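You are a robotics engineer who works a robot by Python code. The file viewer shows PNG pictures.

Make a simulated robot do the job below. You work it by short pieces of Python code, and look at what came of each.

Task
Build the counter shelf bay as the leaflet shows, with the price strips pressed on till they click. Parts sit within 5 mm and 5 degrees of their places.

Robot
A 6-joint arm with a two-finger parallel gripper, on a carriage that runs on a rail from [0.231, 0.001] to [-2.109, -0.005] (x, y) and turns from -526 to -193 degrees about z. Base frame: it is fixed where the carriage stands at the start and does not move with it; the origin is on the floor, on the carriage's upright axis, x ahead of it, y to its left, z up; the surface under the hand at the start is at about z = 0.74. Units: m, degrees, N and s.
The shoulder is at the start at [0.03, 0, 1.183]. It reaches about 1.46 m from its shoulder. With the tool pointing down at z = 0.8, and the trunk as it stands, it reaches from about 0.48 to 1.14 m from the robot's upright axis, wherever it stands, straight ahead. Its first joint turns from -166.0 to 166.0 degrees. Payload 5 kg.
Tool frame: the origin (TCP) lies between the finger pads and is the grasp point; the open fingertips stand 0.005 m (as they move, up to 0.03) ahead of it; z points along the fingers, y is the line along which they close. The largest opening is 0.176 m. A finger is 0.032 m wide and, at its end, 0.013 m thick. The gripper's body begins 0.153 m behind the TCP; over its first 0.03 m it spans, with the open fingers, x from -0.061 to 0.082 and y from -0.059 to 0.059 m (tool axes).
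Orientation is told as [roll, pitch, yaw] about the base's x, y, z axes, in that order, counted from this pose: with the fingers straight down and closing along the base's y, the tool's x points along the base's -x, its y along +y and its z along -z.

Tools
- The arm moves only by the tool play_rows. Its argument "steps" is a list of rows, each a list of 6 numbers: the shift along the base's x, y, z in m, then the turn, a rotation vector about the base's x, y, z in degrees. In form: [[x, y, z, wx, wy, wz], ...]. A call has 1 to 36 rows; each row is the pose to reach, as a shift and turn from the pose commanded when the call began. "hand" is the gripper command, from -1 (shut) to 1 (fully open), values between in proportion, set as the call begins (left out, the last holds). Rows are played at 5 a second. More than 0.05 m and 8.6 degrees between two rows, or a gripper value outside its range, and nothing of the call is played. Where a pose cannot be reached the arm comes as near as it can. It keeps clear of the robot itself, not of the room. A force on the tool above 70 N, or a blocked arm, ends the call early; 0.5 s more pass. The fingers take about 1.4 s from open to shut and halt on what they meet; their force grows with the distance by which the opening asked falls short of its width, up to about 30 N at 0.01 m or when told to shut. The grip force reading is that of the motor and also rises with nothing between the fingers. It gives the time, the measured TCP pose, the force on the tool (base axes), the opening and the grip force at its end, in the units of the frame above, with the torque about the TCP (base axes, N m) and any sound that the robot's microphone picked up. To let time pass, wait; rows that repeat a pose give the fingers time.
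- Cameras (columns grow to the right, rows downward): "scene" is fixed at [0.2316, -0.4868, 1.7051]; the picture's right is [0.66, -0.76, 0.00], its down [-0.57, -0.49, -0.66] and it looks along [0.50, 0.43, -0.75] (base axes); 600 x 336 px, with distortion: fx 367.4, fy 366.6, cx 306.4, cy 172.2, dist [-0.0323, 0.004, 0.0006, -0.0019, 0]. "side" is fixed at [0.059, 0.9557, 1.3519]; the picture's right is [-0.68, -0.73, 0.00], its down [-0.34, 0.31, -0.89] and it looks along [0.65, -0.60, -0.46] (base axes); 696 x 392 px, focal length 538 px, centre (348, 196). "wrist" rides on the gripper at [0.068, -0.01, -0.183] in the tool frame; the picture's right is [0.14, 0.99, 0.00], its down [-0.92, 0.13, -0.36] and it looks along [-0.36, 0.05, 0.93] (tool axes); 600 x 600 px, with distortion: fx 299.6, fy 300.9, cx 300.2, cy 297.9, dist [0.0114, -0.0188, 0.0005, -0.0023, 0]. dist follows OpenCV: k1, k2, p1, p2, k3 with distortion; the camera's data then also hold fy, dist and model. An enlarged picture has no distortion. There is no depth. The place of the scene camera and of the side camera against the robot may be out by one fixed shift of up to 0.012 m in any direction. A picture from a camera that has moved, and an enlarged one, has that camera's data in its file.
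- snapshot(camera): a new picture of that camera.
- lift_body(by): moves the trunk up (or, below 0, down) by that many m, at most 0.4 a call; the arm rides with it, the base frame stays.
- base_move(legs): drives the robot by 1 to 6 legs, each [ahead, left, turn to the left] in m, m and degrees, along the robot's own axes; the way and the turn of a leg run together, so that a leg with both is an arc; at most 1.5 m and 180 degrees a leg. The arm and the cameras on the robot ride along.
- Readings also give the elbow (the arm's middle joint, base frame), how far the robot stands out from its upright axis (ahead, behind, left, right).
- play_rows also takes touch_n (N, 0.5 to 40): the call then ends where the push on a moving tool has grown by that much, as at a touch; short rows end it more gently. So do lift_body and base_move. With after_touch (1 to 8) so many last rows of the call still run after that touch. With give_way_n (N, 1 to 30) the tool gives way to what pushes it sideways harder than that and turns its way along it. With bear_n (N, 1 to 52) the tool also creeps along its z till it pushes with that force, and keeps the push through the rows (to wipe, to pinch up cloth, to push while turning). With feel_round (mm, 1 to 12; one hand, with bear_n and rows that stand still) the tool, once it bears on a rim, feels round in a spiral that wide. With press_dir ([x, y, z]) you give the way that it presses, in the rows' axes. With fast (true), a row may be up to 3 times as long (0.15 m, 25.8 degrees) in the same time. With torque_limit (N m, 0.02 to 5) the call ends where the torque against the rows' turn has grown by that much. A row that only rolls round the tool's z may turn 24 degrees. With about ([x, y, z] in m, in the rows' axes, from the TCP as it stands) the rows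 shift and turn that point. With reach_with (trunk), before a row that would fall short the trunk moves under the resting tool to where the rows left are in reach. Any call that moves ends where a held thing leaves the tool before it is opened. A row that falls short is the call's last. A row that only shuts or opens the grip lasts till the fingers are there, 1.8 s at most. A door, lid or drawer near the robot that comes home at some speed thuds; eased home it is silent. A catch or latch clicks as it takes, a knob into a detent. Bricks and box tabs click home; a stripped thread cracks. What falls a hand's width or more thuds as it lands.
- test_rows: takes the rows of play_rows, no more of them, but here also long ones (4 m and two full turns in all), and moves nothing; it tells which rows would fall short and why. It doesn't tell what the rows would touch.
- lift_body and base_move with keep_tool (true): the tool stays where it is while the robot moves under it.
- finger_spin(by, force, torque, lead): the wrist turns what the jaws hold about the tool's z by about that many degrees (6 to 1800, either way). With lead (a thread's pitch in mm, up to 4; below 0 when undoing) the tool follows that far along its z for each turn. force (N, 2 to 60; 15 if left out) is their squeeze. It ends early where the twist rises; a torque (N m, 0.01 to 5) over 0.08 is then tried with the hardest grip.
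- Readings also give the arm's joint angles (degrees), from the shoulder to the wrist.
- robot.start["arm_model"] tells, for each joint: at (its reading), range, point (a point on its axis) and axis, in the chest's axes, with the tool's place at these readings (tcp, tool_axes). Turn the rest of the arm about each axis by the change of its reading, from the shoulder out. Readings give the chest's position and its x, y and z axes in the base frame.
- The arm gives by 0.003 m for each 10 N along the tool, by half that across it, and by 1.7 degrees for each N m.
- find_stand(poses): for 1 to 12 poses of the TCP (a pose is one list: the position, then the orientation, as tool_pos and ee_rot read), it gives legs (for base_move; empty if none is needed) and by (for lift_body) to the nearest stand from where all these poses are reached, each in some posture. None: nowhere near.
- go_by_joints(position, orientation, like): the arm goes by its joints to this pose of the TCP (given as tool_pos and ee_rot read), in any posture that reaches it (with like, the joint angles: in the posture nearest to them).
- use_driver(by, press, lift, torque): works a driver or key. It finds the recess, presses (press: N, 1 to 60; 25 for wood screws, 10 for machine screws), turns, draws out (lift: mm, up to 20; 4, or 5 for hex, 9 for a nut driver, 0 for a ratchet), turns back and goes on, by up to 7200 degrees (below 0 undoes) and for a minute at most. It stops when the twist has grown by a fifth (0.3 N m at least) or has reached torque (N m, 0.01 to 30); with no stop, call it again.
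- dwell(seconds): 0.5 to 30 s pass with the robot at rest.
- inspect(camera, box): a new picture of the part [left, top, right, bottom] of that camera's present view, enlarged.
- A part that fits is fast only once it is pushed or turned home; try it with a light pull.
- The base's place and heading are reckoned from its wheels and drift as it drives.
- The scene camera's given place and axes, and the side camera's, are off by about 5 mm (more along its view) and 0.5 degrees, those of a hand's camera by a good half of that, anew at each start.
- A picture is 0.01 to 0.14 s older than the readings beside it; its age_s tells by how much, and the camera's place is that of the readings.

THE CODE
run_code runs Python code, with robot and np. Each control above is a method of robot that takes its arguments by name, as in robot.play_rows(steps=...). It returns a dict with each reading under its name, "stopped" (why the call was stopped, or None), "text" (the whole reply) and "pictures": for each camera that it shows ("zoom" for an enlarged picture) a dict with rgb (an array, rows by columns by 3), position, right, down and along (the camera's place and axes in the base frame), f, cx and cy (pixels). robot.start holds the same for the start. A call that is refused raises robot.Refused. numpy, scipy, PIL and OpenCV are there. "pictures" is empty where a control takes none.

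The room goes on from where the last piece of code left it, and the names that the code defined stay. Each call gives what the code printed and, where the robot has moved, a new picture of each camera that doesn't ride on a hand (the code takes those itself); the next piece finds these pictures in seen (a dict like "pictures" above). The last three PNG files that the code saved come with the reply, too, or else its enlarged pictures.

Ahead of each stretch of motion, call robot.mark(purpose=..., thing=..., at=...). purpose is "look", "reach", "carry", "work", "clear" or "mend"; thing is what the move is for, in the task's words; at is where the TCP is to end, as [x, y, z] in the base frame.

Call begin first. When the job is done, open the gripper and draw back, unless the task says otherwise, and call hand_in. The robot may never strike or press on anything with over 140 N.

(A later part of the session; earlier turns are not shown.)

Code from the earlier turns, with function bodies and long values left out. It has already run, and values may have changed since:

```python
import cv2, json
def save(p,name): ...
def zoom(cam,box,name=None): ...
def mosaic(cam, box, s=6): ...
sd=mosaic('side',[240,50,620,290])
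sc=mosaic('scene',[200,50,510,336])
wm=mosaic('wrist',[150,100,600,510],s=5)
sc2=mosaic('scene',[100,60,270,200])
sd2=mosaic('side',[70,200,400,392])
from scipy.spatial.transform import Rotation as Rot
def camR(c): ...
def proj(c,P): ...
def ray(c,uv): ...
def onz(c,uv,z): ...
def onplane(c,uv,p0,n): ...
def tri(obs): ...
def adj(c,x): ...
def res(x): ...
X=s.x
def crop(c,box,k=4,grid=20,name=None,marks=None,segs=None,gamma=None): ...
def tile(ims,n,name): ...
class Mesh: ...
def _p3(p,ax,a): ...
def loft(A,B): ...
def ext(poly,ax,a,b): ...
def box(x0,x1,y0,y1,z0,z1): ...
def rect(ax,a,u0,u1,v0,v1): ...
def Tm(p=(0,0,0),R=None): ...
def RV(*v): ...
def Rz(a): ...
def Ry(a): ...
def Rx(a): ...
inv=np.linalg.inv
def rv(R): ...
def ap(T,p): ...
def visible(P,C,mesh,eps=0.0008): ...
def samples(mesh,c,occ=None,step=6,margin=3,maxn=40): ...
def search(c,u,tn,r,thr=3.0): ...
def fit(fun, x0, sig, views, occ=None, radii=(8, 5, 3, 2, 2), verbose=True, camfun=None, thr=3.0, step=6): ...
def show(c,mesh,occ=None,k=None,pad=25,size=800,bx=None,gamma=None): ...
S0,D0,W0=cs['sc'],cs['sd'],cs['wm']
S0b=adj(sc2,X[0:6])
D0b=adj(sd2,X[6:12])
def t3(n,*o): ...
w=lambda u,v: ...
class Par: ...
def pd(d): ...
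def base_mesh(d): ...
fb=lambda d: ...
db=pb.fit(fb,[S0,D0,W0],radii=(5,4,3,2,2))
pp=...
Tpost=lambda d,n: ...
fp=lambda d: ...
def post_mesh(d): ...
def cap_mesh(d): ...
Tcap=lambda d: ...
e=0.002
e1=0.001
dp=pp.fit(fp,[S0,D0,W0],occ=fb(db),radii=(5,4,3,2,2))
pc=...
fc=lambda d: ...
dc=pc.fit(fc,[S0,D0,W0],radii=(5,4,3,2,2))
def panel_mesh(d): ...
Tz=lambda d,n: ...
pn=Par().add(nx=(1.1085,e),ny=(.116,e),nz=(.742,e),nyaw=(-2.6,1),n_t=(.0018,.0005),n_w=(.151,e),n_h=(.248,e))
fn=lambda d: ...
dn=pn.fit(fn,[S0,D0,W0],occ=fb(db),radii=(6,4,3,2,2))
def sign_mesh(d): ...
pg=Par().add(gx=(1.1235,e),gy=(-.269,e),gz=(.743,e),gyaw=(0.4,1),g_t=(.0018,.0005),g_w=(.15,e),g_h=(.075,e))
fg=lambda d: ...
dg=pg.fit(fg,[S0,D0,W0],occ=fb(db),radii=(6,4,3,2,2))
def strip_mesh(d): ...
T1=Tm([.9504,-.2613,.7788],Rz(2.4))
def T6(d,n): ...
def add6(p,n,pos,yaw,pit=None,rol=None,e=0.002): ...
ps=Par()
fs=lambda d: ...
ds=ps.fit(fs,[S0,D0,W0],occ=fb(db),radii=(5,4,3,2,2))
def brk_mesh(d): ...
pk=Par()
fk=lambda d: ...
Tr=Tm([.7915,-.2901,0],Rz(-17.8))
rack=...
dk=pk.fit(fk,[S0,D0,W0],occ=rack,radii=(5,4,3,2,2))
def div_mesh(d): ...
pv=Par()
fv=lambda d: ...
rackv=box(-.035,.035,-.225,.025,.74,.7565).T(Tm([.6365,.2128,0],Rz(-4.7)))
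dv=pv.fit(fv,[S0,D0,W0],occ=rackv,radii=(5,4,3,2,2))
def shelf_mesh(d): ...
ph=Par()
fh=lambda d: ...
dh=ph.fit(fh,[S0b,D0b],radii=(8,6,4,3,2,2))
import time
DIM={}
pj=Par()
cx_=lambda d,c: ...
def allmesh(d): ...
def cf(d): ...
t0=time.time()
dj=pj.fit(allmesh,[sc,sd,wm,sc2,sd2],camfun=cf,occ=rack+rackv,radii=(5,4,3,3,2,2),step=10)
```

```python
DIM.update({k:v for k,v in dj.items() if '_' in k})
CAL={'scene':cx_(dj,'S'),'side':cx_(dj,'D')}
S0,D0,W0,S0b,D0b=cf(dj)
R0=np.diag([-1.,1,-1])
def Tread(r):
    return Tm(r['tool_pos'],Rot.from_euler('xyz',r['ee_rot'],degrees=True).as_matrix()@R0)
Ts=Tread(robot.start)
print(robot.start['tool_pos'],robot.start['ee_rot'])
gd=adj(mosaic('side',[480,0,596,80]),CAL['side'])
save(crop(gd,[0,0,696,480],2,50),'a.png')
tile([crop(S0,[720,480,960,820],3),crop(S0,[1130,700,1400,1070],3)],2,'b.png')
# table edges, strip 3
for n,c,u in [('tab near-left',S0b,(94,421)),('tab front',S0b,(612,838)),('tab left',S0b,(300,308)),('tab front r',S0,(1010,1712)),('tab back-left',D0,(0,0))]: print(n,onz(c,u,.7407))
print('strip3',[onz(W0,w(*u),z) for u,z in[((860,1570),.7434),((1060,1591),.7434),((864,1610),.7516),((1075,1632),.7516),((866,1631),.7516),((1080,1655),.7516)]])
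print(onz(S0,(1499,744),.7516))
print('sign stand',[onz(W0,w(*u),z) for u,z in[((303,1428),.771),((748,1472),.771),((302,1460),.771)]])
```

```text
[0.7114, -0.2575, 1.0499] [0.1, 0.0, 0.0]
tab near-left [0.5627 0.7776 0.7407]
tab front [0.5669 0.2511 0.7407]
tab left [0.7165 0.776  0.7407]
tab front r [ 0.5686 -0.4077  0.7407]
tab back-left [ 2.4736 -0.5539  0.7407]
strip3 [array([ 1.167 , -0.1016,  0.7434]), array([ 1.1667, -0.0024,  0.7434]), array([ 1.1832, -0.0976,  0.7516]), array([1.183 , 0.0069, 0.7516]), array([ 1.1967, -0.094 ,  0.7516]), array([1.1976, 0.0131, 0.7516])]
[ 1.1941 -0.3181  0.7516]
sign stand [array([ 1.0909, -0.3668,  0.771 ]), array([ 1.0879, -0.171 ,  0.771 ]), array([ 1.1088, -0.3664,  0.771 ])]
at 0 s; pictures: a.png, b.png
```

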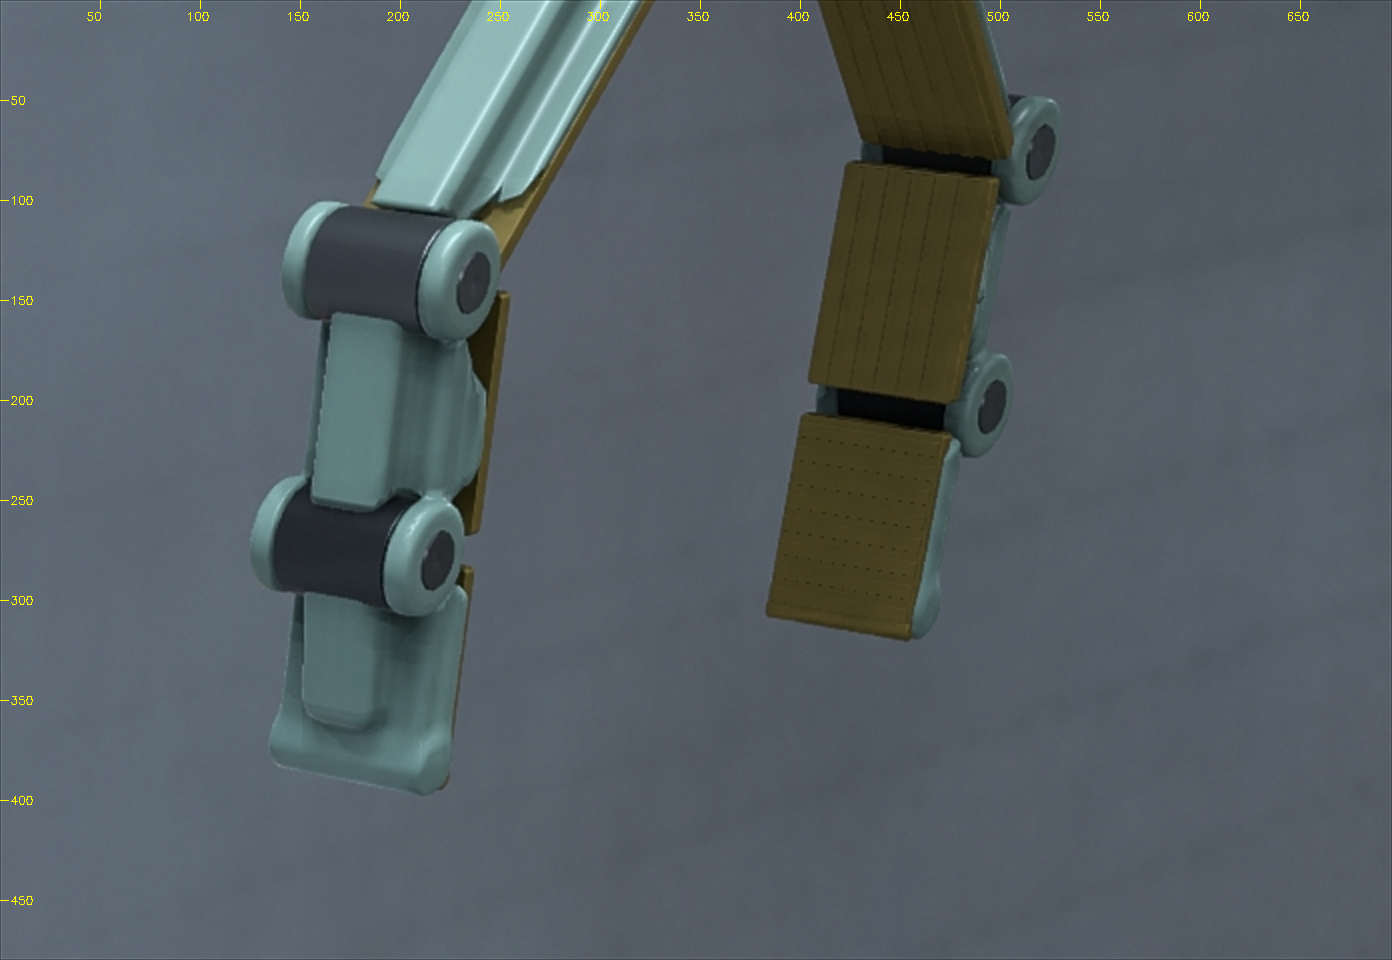

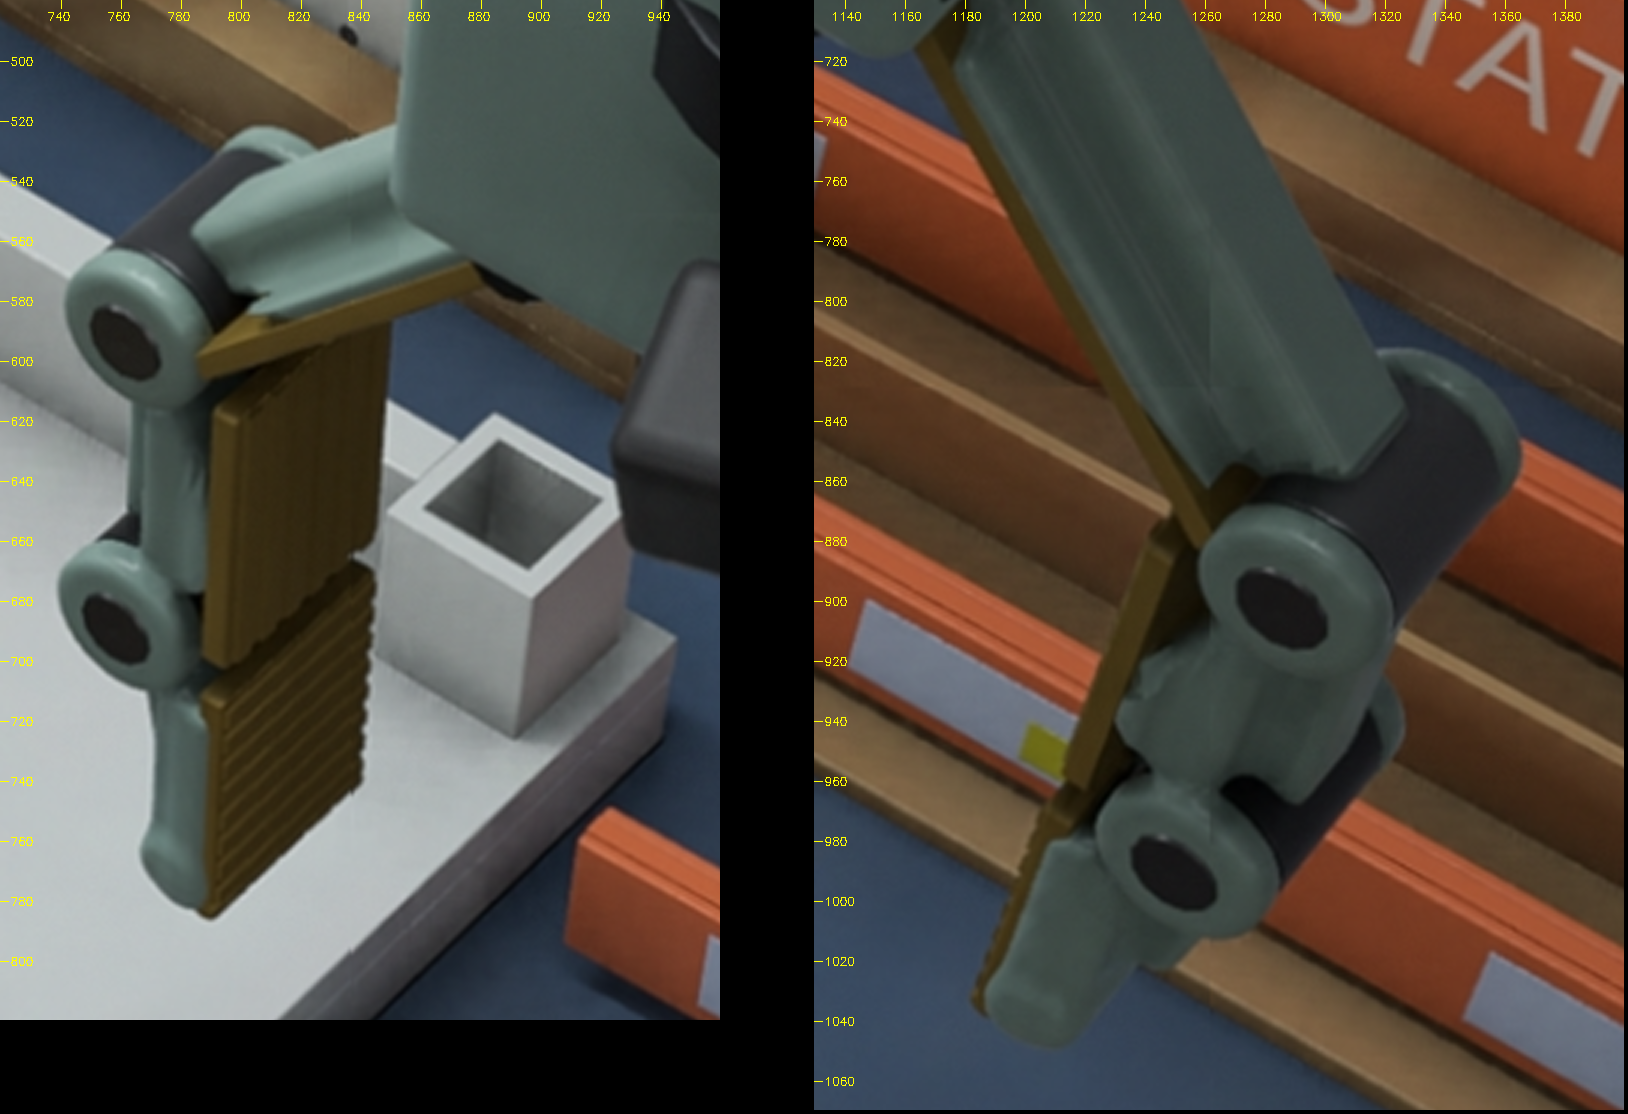

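```python
for n,o in dict(
 L_k2=(S0,(761,593.5),gd,(236.5,141.5)),L_k1=(S0,(758,689),gd,(218.5,280)),
 R_k2=(S0,(1285.5,902.5),gd,(521,73.5)),R_k1=(S0,(1249.5,990.5),gd,(496,202.5)),
 L_tip=(S0,(791,785),gd,(224,392),W0,w(1277,846)),R_tip=(S0,(1183,1036),gd,(453,319)),
 L_tipfar=(S0,(840,742),W0,w(1216,1040)),L_padtop=(S0,(795,713),gd,(237,285),W0,w(1427,960)),R_midtop=(S0,(1243,877),gd,(497,88))).items():
    P,e_=tri(list(zip(o[::2],o[1::2]))); print(n,ap(inv(Ts),P),np.round(e_,1))
for n,u in dict(body_a=(852,545),body_b=(1172,716),body_top_l=(868,375),body_top_r=(1200,545),cam_bl=(925,640),cam_br=(1003,682)).items():
    print(n,[ap(inv(Ts),onplane(S0,u,ap(Ts,[x,0,0]),Ts[:3,0])) for x in(.04,.06,.082)])
print('back corner',[ap(inv(Ts),onplane(S0,(1336,412),ap(Ts,[0,y,0]),Ts[:3,1])) for y in(-.059,)])
AM=robot.start['arm_model']
JI=[0,1,3,4,5,6]
q0=np.array(AM['at'])[JI]; AP=np.array(AM['point'])[JI]; AA=np.array(AM['axis'])[JI]; AA/=np.linalg.norm(AA,axis=1)[:,None]
LIM=np.array(AM['range'])[JI]
CH=np.array([0.0004,0.0008,1.1830])
def fk6(q,ch=None,pts=False):
    ch=CH if ch is None else ch
    T=np.eye(4);P=[]
    for i in range(6):
        P.append(ap(T,AP[i])+ch)
        R=RV(AA[i]*(q[i]-q0[i])); T=T@Tm(AP[i]-R@AP[i],R)
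    T=T@Tm(AM['tcp'],R0); T[:3,3]+=ch
    return (T,np.array(P)) if pts else T
def perr(A,B): return np.r_[(B[:3,3]-A[:3,3]),np.radians(rv(B[:3,:3]@A[:3,:3].T))*0.3]
def ik6(T,q,ch=None):
    q=np.array(q,float)
    for _ in range(60):
        A=fk6(q,ch); e_=perr(A,T)
        if np.abs(e_).max()<1e-6: break
        J=np.stack([perr(A,fk6(q+0.01*v,ch))/0.01 for v in np.eye(6)],1)
        dq=np.linalg.solve(J.T@J+1e-9*np.eye(6),J.T@e_); q+=dq*min(1,12/np.abs(dq).max())
    return q,np.abs(e_).max()
def TD(p,yaw=0,pit=0,rol=0): return Tm(p,Rz(yaw)@Ry(pit)@Rx(rol)@R0)
for T,qq in[(TD([.774,-.18,.775],-2.9),q0),(TD([.977,-.036,.96],0,-90),[2,30,110,0,-60,0]),(TD([.977,.294,.96],0,-90),[-20,30,110,0,-60,0])]:
    print(ik6(T,qq))
```

```text
L_k2 [ 0.0183  0.1054 -0.0919] [0.4 0.4]
L_k1 [ 0.0183  0.104  -0.042 ] [0.3 0.3]
R_k2 [ 0.0183 -0.1096 -0.093 ] [0.1 0.1]
R_k1 [ 0.018  -0.1084 -0.0424] [0.2 0.2]
L_tip [0.0167 0.0863 0.0026] [0.6 0.8 0.2]
R_tip [ 0.0168 -0.0915  0.0028] [0. 0.]
L_tipfar [-0.0168  0.0876  0.0056] [0.4 0.4]
L_padtop [ 0.0163  0.0874 -0.0378] [1.  0.8 0.2]
R_midtop [ 0.0164 -0.0935 -0.0895] [1. 1.]
body_a [array([ 0.04  ,  0.0543, -0.1641]), array([ 0.06  ,  0.0413, -0.1866]), array([ 0.082 ,  0.027 , -0.2114])]
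body_b [array([ 0.04  , -0.0648, -0.1681]), array([ 0.06  , -0.0724, -0.1904]), array([ 0.082 , -0.0807, -0.215 ])]
body_top_l [array([ 0.04  ,  0.0548, -0.2339]), array([ 0.06  ,  0.0418, -0.2532]), array([ 0.082 ,  0.0275, -0.2744])]
body_top_r [array([ 0.04  , -0.0596, -0.2351]), array([ 0.06  , -0.0674, -0.2543]), array([ 0.082 , -0.076 , -0.2755])]
cam_bl [array([ 0.04  ,  0.0225, -0.1415]), array([ 0.06 ,  0.011, -0.165]), array([ 0.082 , -0.0017, -0.1909])]
cam_br [array([ 0.04  , -0.0078, -0.1428]), array([ 0.06  , -0.018 , -0.1663]), array([ 0.082 , -0.0292, -0.1921])]
back corner [array([-0.0388, -0.059 , -0.2321])]
(array([ 13.6648,  53.9015, 104.6556,   0.    ,  21.4329, -10.7648]), np.float64(2.0752858209682756e-08))
(array([  3.4304,  63.521 , 120.3469,  -3.4356, -93.8709,  -0.2345]), np.float64(7.306738547541158e-10))
(array([-25.5426,  64.0908, 112.1048,  25.5943, -86.5783,  -1.6432]), np.float64(5.858434667382895e-07))
at 0 s; pictures: none, as the robot has not moved
```

```python
from scipy.spatial.transform import Slerp
CMD=TD([0.7114,-0.2578,1.0495]); LAST=robot.start; LOG=[]
def hand(gap): return float(np.clip(gap/0.176*2-1,-1,1))
def lerp(A,B,t):
    return Tm(A[:3,3]*(1-t)+B[:3,3]*t,RV(rv(B[:3,:3]@A[:3,:3].T)*t)@A[:3,:3])
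def cost(A,B,v=0.046,w=7.8): return max(np.linalg.norm(A[:3,3]-B[:3,3])/v,np.linalg.norm(rv(B[:3,:3]@A[:3,:3].T))/w,1e-6)
def dense(W,blend=0.03):
    out=[W[0]]
    for i in range(1,len(W)):
        if i==len(W)-1: a=W[i];segs=[]
        else:
            bl=blend[i-1] if isinstance(blend,(list,tuple)) else blend
            k=bl/0.046
            a=lerp(W[i],W[i-1],min(.5,k/cost(W[i],W[i-1]))); b=lerp(W[i],W[i+1],min(.5,k/cost(W[i],W[i+1])))
            segs=[lerp(lerp(a,W[i],t),lerp(W[i],b,t),t) for t in np.linspace(0,1,9)[1:]]
        out+=[a]+segs
    return out
def timed(W,blend=0.03,speed=1.0,v0=0.25,v1=0.15,acc=0.3):
    D=dense(W,blend); s=np.r_[0,np.cumsum([cost(a,b) for a,b in zip(D,D[1:])])]; L=s[-1]
    u=np.linspace(0,L,400); v=np.minimum(speed,np.minimum(np.sqrt(min(v0,speed)**2+2*acc*u),np.sqrt(min(v1,speed)**2+2*acc*0.6*(L-u))))
    t=np.r_[0,np.cumsum(np.diff(u)/((v[1:]+v[:-1])/2))]; n=max(1,int(np.ceil(t[-1])))
    out=[]
    for x in np.interp(np.arange(1,n+1)/n*t[-1],t,u):
        i=min(len(D)-2,np.searchsorted(s,x,side='right')-1); out.append(lerp(D[i],D[i+1],min(1,(x-s[i])/(s[i+1]-s[i]))))
    return out
def rows(Ps,C): return [[float(v) for v in np.r_[P[:3,3]-C[:3,3],rv(P[:3,:3]@C[:3,:3].T)]] for P in Ps]
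def brief(r):
    print('t',r['time'],'pos',r['tool_pos'],'rot',r['ee_rot'],'F',r['wrist_force'],'M',r['wrist_torque'],'gap',r['finger_gap'],'grip',r['finger_force'],'q',r['joint angles'],'stop:',r['stopped'])
    for l in r['text'].split('\n'):
        if l.split(':')[0] not in ('time','tool_pos','ee_rot','wrist_force','wrist_torque','finger_gap','finger_force','joint angles','elbow','trunk travel left (down, up)','robot x, y, heading','stands out','chest position','chest axes'): print('   |',l)
def play(Ps,gap=None,**kw):
    global CMD,LAST
    for i in range(0,len(Ps),36):
        part=Ps[i:i+36]; k=dict(kw)
        if gap is not None: k['hand']=hand(gap)
        r=robot.play_rows(steps=rows(part,CMD),**k); LAST=r
        CMD=part[-1] if not r['stopped'] else Tread(r)
        if r['stopped']: break
    brief(r); e_=perr(CMD,Tread(r)); print('   meas-cmd mm',np.round(e_[:3]*1000,1),'deg',np.round(np.degrees(e_[3:]/.3),2))
    return r
def go(W,gap=None,blend=0.03,speed=1.0,v0=0.25,v1=0.15,**kw):
    W=W if isinstance(W,list) else [W]
    return play(timed([CMD]+W,blend,speed,v0,v1),gap,**kw)
def test(W,blend=0.03):
    Ps=timed([CMD]+W,blend); idx=np.unique(np.linspace(0,len(Ps)-1,min(36,len(Ps))).round().astype(int))
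    print(len(Ps),robot.test_rows(steps=rows([Ps[i] for i in idx],CMD))['text'])
def qnow(): return np.array(LAST['joint angles'])[JI]
def jtrace(W,blend=0.03,q=None,C=None,ch=None,every=1):
    q=qnow() if q is None else q
    for i,P in enumerate(timed([CMD if C is None else C]+W,blend)):
        q,e_=ik6(P,q,ch)
        if i%every==0: print(i,P[:3,3].round(3),q.round(0),'' if e_<1e-4 else 'UNREACH')
    return q
def up(T,dz,dx=0,dy=0): return Tm(T[:3,3]+[dx,dy,dz],T[:3,:3])
def mark(p,thing,T): robot.mark(purpose=p,thing=thing,at=[float(v) for v in T[:3,3]])
def wrist(box=(0,0,600,520),s=4): return mosaic('wrist',list(box),s)
OFF=np.array([0,0.0022,0])
OBJ=dict(base=Tz(dj,'b'),A=Tpost(dj,'A'),B=Tpost(dj,'B'),cap=Tcap(dj),panel=T6(dj,'n'),sign=T6(dj,'g'),s1=T6(dj,'s1'),s2=T6(dj,'s2'),h0=T6(dj,'h0'),h1=T6(dj,'h1'))
for i in range(4): OBJ[f'k{i}']=T6(dj,f'k{i}')
for i in range(6): OBJ[f'v{i}']=T6(dj,f'v{i}')
def MESH(n):
    f={'base':base_mesh,'A':post_mesh,'B':post_mesh,'cap':cap_mesh,'panel':panel_mesh,'sign':sign_mesh}.get(n) or {'s':strip_mesh,'h':shelf_mesh,'k':brk_mesh,'v':div_mesh}[n[0]]
    return f(DIM)
def world(names): return sum([MESH(n).T(OBJ[n]) for n in names],Mesh())
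p=ap(OBJ['B'],[0,0,.19]); G=TD([p[0],p[1]+.0022,.774],dj['Byaw']); print(G[:3,3])
mark('reach','first post',G)
r=go([up(G,.13),up(G,.06)],gap=0.058,blend=.06)
w1=wrist(); save(cv2.resize(w1['rgb'],None,fx=.6,fy=.6,interpolation=cv2.INTER_AREA),'a.png')
```

```text
[ 0.7739 -0.1785  0.774 ]
t 2.3 pos [0.7737, -0.1794, 0.8348] rot [0.1, 0.3, -3.1] F [0.4, -0.5, -0.1] M [-0.01, -0.02, 0.0] gap 0.0582 grip 0.0 q [13.6, 49.4, 0.0, 104.9, -0.1, 26.0, -10.5] stop: None
   | joints allow a turn about the tool's z of: [180.0, -160.0]
   meas-cmd mm [-0.2 -0.9  0.8] deg [ 0.12  0.29 -0.19]
at 2 s; pictures: scene, side, a.png
```

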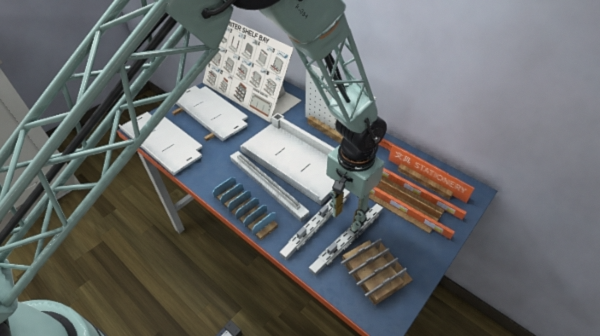

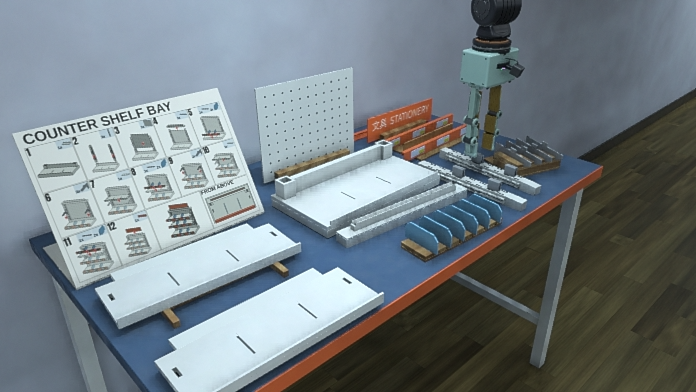

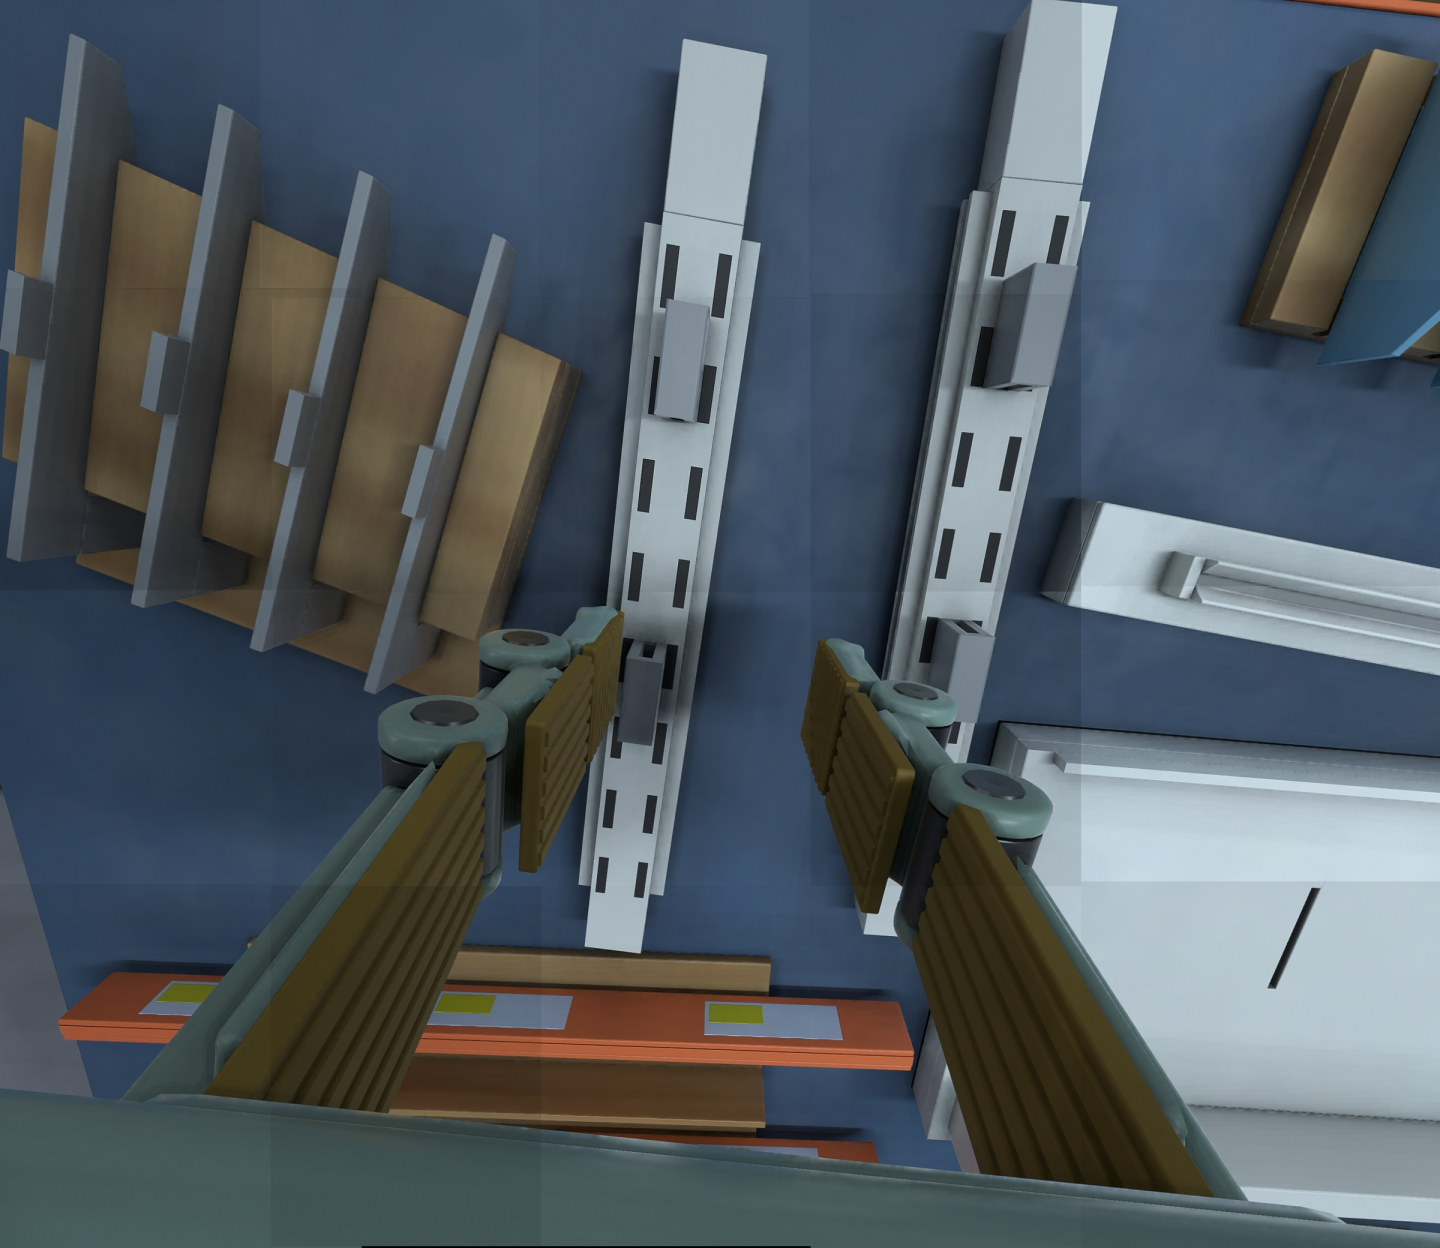

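```python
def camT(c): return Tm(c['position'],camR(c).T)
def withT(c,T):
    d=dict(c); d['position']=T[:3,3].copy(); d['right'],d['down'],d['along']=T[:3,:3].T.copy(); return d
def dT(x,T): return Tm(T[:3,3]+x[:3],RV(x[3:6])@T[:3,:3])
def circ(y,z,r,n=12): return [(y+r*np.cos(a),z+r*np.sin(a)) for a in np.arange(n)*2*np.pi/n]
FD=dict(f_x=.0183,f_y1=.0182,f_z1=.047,f_y2=.0195,f_z2=.097,f_r1=.0062,f_r2=.0067,f_w=.016)
def ztip(g): return .030-.104*(1-np.sqrt(1-((g/2+.0195-.04)/.104)**2))
def fingers(g,zt,d=FD,edges=True):
    m=Mesh()
    for s_ in(-1,1):
        for y,z,r in((d['f_y1'],d['f_z1'],d['f_r1']),(d['f_y2'],d['f_z2'],d['f_r2'])):
            for x in(-1,1):
                m=m+Mesh([[x*d['f_x'],a,b] for a,b in circ(s_*(g/2+y),zt-z,r*1.02)],[(i,(i+1)%12) for i in range(12)],[])
            m=m+ext(circ(s_*(g/2+y),zt-z,.0135,8),0,-.017,.017).noE()
        pad=box(-d['f_w'],d['f_w'],*sorted([s_*g/2,s_*(g/2+.003)]),zt-.042,zt)
        m=m+pad.noE()+box(-.015,.015,*sorted([s_*(g/2+.002),s_*(g/2+.014)]),zt-.095,zt).noE()+box(-.017,.017,*sorted([s_*(g/2+.001),s_*(g/2+.006)]),zt-.094,zt-.05).noE()
        a=np.array([s_*(g/2+.0195),zt-.097]); b=np.array([s_*.04,-.171]); n=np.array([b[1]-a[1],a[0]-b[0]]); n/=np.linalg.norm(n)
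        m=m+ext([a+(b-a)*.1+n*.017,b+n*.017,b-n*.017,a+(b-a)*.1-n*.017],0,-.018,.018).noE()
    m=m+box(-.04,.04,-.059,.059,-.24,-.163).noE()+ext(circ(0,0,.055,8),2,-.30,-.24).noE()+box(-.08,.08,-.07,.07,-.42,-.28).noE()
    return m if edges else m.noE()
def gocc(T,g): return fingers(g,ztip(g),edges=False).T(T)
def fixed(cam,P,pad=60):
    base=adj(robot.start['pictures'][cam],CAL[cam]); u=proj(base,P); H,W=base['rgb'].shape[:2]
    bx=[max(0,u[:,0].min()-pad/6),max(0,u[:,1].min()-pad/6),min(W,u[:,0].max()+pad/6),min(H,u[:,1].max()+pad/6)]
    return adj(mosaic(cam,[int(v) for v in bx]),CAL[cam])
def camfit(c,T0,names,occ,sig=(.003,.4),radii=(14,8,5,3,2,2)):
    m=world(names)
    x=fit(lambda x:m,np.zeros(6),[sig[0]]*3+[sig[1]]*3,[c],occ=occ,camfun=lambda x:[withT(c,dT(x,T0))],radii=radii,step=10)
    return dT(x,T0)
Tm1=Tread(r); g=r['finger_gap']
Hnom=inv(Tm1)@camT(w1); print(Hnom, inv(Ts)@camT(wm))
Tc1=camfit(w1,Tm1@inv(Ts)@camT(W0),['A','B','base','cap','k0','k1','k2','k3','s1'],gocc(Tm1,g)+rack)
print('cam in V - reported',perr(camT(w1),Tc1)*[1000,1000,1000,191,191,191],' start:',perr(camT(wm),camT(W0))*[1000,1000,1000,191,191,191])
W1=withT(w1,Tc1)
Pf=fingers(g,.03).T(Tm1).V; Pf=Pf[Pf[:,2]<.95]
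S1,D1=fixed('scene',Pf),fixed('side',Pf)
pf=Par().add(tx=(0,.002),ty=(-.002,.002),tz=(0,.002),ta=(0,.5),tb=(0,.5),tc=(0,.5),**{k:(v,.001 if k not in('f_z1','f_w') else 1e-6) for k,v in FD.items()})
ff=lambda d:fingers(g,.030,d).T(dT(np.array([d[k] for k in('tx','ty','tz','ta','tb','tc')]),Tm1))
import functools
_samples=samples
def samples(mesh,c,occ=None,step=6,margin=2,maxn=40): return _samples(mesh,c,occ,step,margin,maxn)
df=pf.fit(ff,[S1,D1,W1],radii=(10,6,4,3,2,2));pd(df)
tile([show(c,ff(df),size=700,pad=120) for c in(S1,D1,W1)],3,'a.png')
```

```text
[[ 0.1392 -0.9235 -0.3575  0.0675]
 [ 0.9903  0.1303  0.0489 -0.0091]
 [ 0.0014 -0.3608  0.9326 -0.1833]
 [ 0.      0.      0.      1.    ]] [[ 0.1372 -0.9229 -0.3598  0.0675]
 [ 0.9905  0.1281  0.049  -0.0102]
 [ 0.0009 -0.3631  0.9317 -0.1837]
 [ 0.      0.      0.      1.    ]]
 fit: [('1696/2634', 0.35)]
cam in V - reported [ 0.1887  0.0847 -1.4537 -0.0114  0.2514  0.1415]  start: [-0.3872  0.3051 -0.8801 -0.1058  0.3699  0.2143]
 fit: [('19/30', 0.52), ('14/38', 1.02), ('75/121', 0.43)]
{'tx': 0.0006, 'ty': -0.0015, 'tz': -0.0014, 'ta': -0.1035, 'tb': 0.0795, 'tc': 0.0742, 'f_x': 0.0181, 'f_y1': 0.0183, 'f_z1': 0.047, 'f_y2': 0.0199, 'f_z2': 0.0959, 'f_r1': 0.006, 'f_r2': 0.0072, 'f_w': 0.016}
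at 2 s; pictures: none, as the robot has not moved
```

View /workdir/runs/start0/a.png

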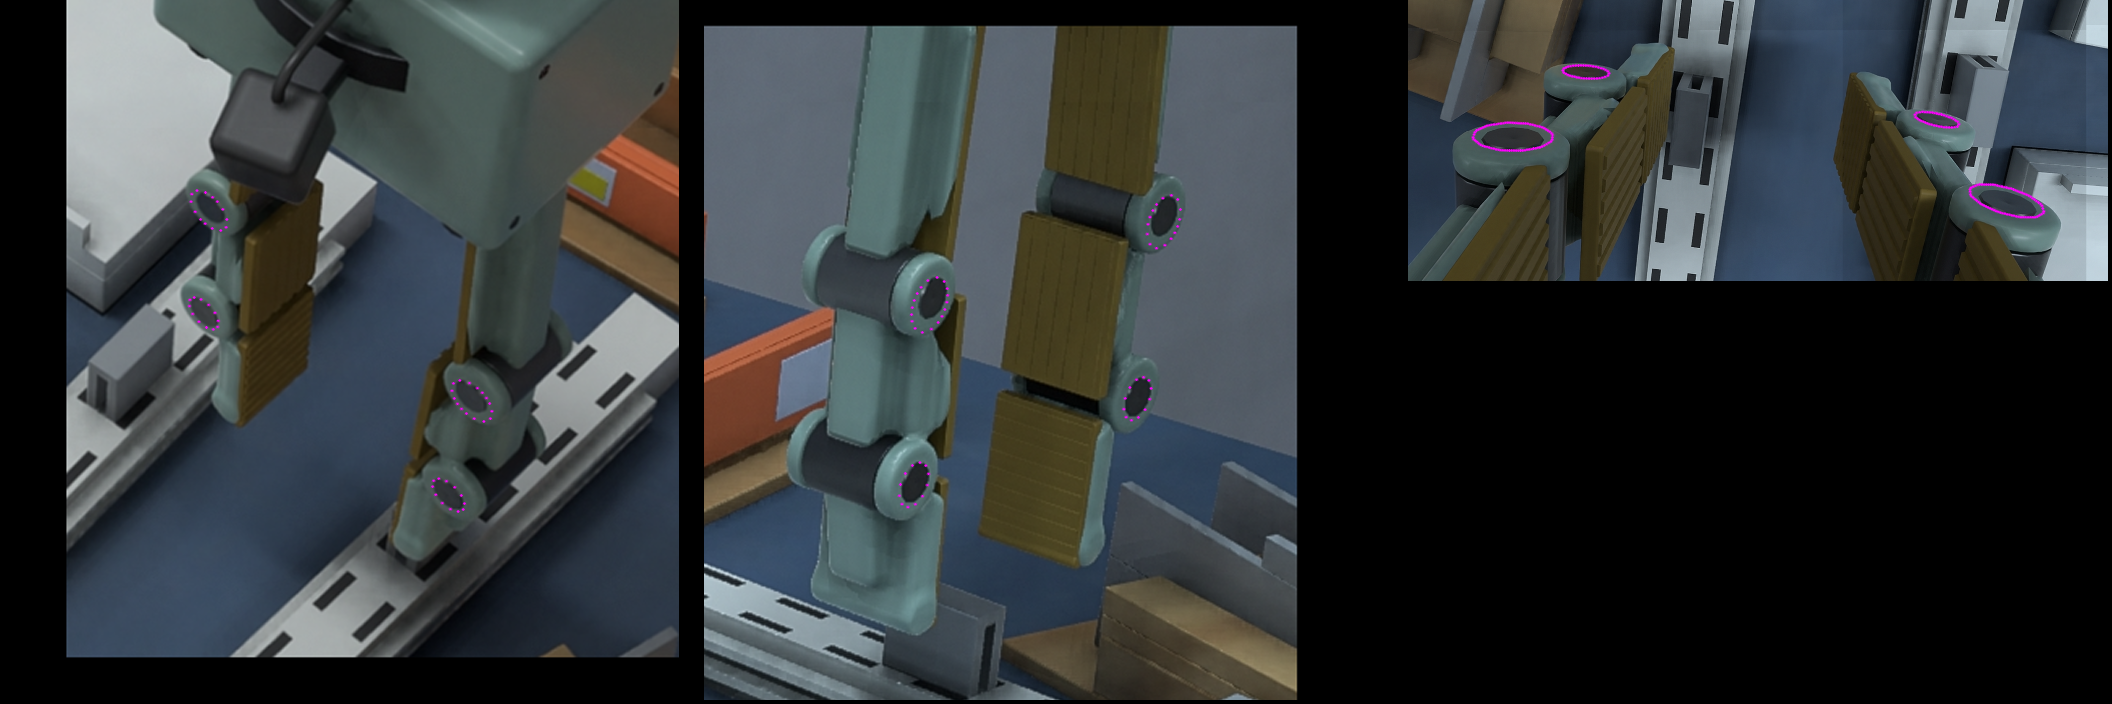

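```python
FD.update(f_r1=.0058,f_r2=.006,f_z2=.0975,f_y2=.0195)
pf=Par().add(tx=(0.0005,.002),ty=(-.0015,.002),tz=(-.0012,.002),ta=(0,.5),tb=(0,.5),tc=(0,.5),**{k:(v,.0005 if k not in('f_z1','f_w') else 1e-6) for k,v in FD.items()})
df=pf.fit(ff,[S1,D1,W1],radii=(5,4,3,2,2));pd(df)
FD.update({k:v for k,v in df.items() if '_' in k})
Tv1=dT(np.array([df[k] for k in('tx','ty','tz','ta','tb','tc')]),Tm1)
HE=inv(Tv1)@Tc1; print(HE)
def pe(A,B): return np.round(perr(A,B)*[1000,1000,1000,191,191,191],2)
print('V - cmd',pe(CMD,Tv1),' start V - meas',pe(Ts,camT(W0)@inv(HE)))
# tip height at full opening
T0v=camT(W0)@inv(HE)
x=fit(lambda x:fingers(x[0],x[1]).T(T0v),[.176,.0045],[.003,.003],[S0,gd,W0],radii=(10,6,4,3,2));print(x)
tile([show(c,ff(df),size=600,pad=120) for c in(S1,D1,W1)],3,'a.png')
```

```text
fit: [('22/26', 0.39), ('28/32', 0.45), ('81/103', 0.54)]
{'tx': 0.0007, 'ty': -0.0015, 'tz': -0.001, 'ta': -0.0519, 'tb': 0.0145, 'tc': 0.0937, 'f_x': 0.0183, 'f_y1': 0.0182, 'f_z1': 0.047, 'f_y2': 0.0194, 'f_z2': 0.0973, 'f_r1': 0.0059, 'f_r2': 0.0058, 'f_w': 0.016}
[[ 0.14   -0.9249 -0.3536  0.0682]
 [ 0.9901  0.1309  0.0496 -0.0076]
 [ 0.0004 -0.357   0.9341 -0.1827]
 [ 0.      0.      0.      1.    ]]
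V - cmd [ 0.44 -2.35 -0.16  0.06  0.31 -0.1 ]  start V - meas [ 0.28 -2.43  0.08 -0.08 -0.    0.05]
 fit: [('19/44', 1.08), ('24/36', 0.47), ('36/75', 0.72)]
[0.1758 0.0049]
at 2 s; pictures: a.png
```

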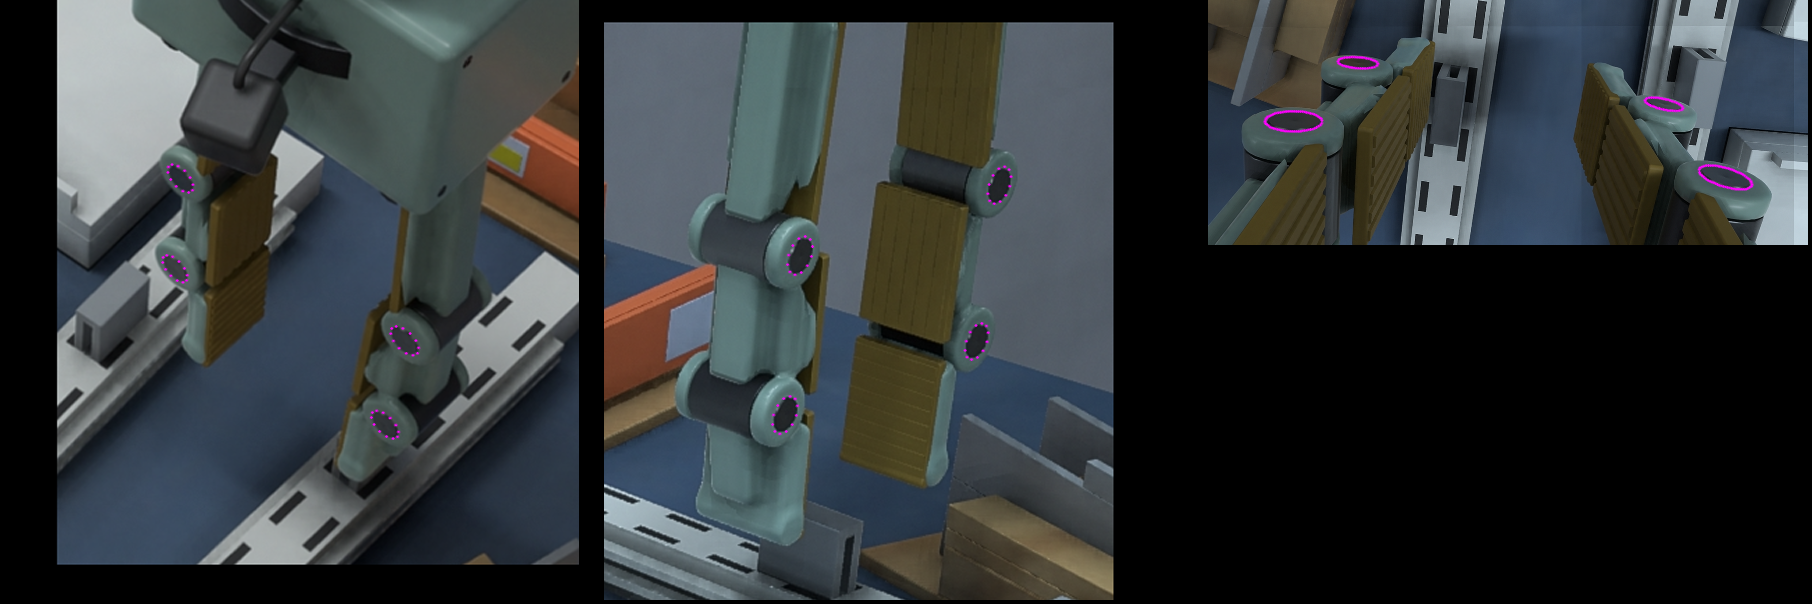

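```python
EV=np.array([.0004,-.0023,-.0001,0.05,0.25,-0.05])
def C(Tv): return Tm(Tv[:3,3]-EV[:3],RV(-EV[3:])@Tv[:3,:3])
def Vnow(): return dT(EV,CMD)
def setEV(Tv):
    global EV
    e_=perr(CMD,Tv); EV=np.r_[e_[:3],np.degrees(e_[3:]/.3)]; print('EV',np.round(EV*[1000,1000,1000,1,1,1],2))
def grip(gap,n=1,**kw): return play([CMD]*n,gap,**kw)
def jpath(Ta,qa,Tb,qb,n=10):
    qa=ik6(Ta,qa)[0];qb=ik6(Tb,qb)[0]
    return [fk6(qa+(qb-qa)*t) for t in np.linspace(0,1,n+1)[1:]]
Gv=TD([p[0],p[1],.7735],dj['Byaw'])
go(C(Gv),speed=.6)
grip(0.0)
Ttp=inv(Gv)@OBJ['B']
def sock(s_,h): return OBJ['base']@Tm([0,s_*.165,h])
Th=C(sock(-1,.055)@inv(Ttp)); print(Th)
Ta=up(CMD,.12)
Wp=[Ta]+jpath(Ta,qnow(),up(Th,.03),[3,60,120,0,-90,0],8)+[Th]
q=qnow()
for P in timed([CMD]+Wp,.04):
    q,_=ik6(P,q); print(P[:3,3].round(3),(P@Ttp)[:3,3].round(3),q.round(0))
test(Wp,.04)
```

```text
t 3.6 pos [0.7742, -0.1785, 0.7769] rot [-0.2, -0.4, -2.9] F [1.4, -0.7, 4.9] M [-0.13, -0.13, 0.01] gap 0.0625 grip 0.9 q [13.5, 53.8, 0.0, 105.1, -0.4, 20.8, -10.2] stop: None
   | joints allow a turn about the tool's z of: [180.0, -160.0]
   meas-cmd mm [ 0.7 -0.1  3.3] deg [-0.17 -0.14 -0.04]
t 5.3 pos [0.773, -0.178, 0.7767] rot [0.2, -0.2, -3.1] F [-1.1, 0.3, 7.4] M [0.05, 0.07, -0.03] gap 0.0486 grip 18.7 q [13.7, 53.8, 0.0, 104.9, 0.7, 21.3, -11.3] stop: None
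   | mean force: [0.19, -0.33, 6.65]
   | joints allow a turn about the tool's z of: [180.0, -160.0]
   meas-cmd mm [-0.5  0.4  3.1] deg [ 0.24  0.04 -0.24]
[[ 0.0044 -0.0017  1.      0.9565]
 [-0.0009  1.      0.0017 -0.034 ]
 [-1.     -0.0009  0.0044  1.0158]
 [ 0.      0.      0.      1.    ]]
[ 0.774 -0.178  0.791] [ 0.584 -0.169  0.769] [ 14.  53. 105.   0.  22. -11.]
[ 0.774 -0.178  0.821] [ 0.584 -0.169  0.799] [ 14.  50. 105.   0.  24. -11.]
[ 0.774 -0.178  0.862] [ 0.584 -0.169  0.84 ] [ 14.  47. 106.   0.  27. -11.]
[ 0.798 -0.176  0.883] [ 0.611 -0.167  0.844] [ 13.  45. 107.   0.  22. -10.]
[ 0.83  -0.171  0.871] [ 0.65  -0.165  0.808] [ 12.  46. 108.  -0.  12. -10.]
[ 0.861 -0.165  0.865] [ 0.69  -0.161  0.78 ] [ 11.  47. 110.   1.   2. -10.]
[ 0.89  -0.156  0.866] [ 0.731 -0.155  0.759] [ 10.  48. 112.  -2.  -8.  -7.]
[ 0.915 -0.146  0.872] [ 0.771 -0.148  0.746] [ 10.  49. 114.  -2. -18.  -6.]
[ 0.936 -0.134  0.883] [ 0.81  -0.138  0.739] [  9.  50. 115.  -2. -28.  -6.]
[ 0.954 -0.121  0.899] [ 0.847 -0.127  0.74 ] [  8.  50. 117.  -2. -38.  -5.]
[ 0.966 -0.106  0.919] [ 0.881 -0.113  0.748] [  7.  51. 119.  -2. -48.  -4.]
[ 0.973 -0.091  0.943] [ 0.911 -0.098  0.762] [  6.  52. 120.  -3. -57.  -3.]
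[ 0.975 -0.074  0.97 ] [ 0.936 -0.081  0.783] [  5.  53. 122.  -3. -67.  -2.]
[ 0.972 -0.059  0.997] [ 0.955 -0.064  0.807] [  5.  54. 124.  -3. -76.  -1.]
[ 0.965 -0.047  1.02 ] [ 0.967 -0.05   0.829] [  4.  55. 125.  -3. -84.  -1.]
[ 0.959 -0.038  1.035] [ 0.975 -0.039  0.845] [  4.  55. 126.  -3. -90.  -0.]
[ 0.956 -0.034  1.026] [ 0.978 -0.034  0.836] [  3.  57. 125.  -4. -93.  -0.]
[ 0.956 -0.034  1.016] [ 0.978 -0.034  0.826] [  3.  58. 125.  -4. -94.  -0.]
18 every row is in reach
at 5 s; pictures: scene, side
```

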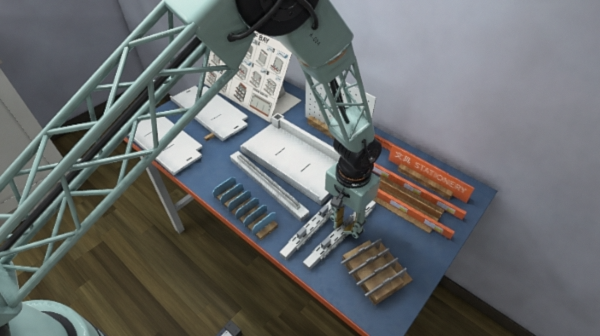

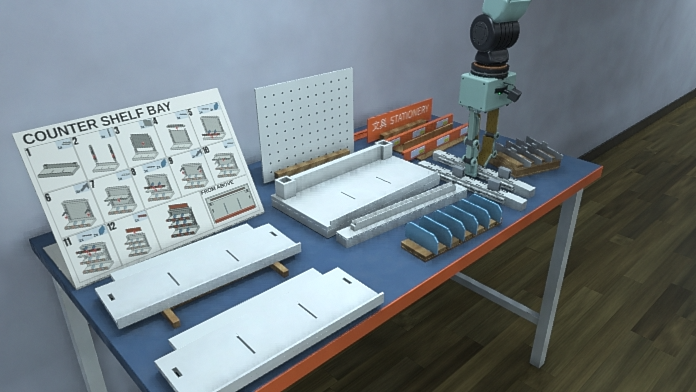

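```python
Pf=fingers(g,.03).T(Vnow()).V; Pf=Pf[Pf[:,2]<.95]
S2,D2=fixed('scene',Pf),fixed('side',Pf)
w2=wrist((150,150,450,450))
tile([crop(c,[0,0,c['rgb'].shape[1],c['rgb'].shape[0]],900/max(c['rgb'].shape),0) for c in (S2,D2,w2)],2,'a.png')
```

```text
at 5 s; pictures: a.png
```

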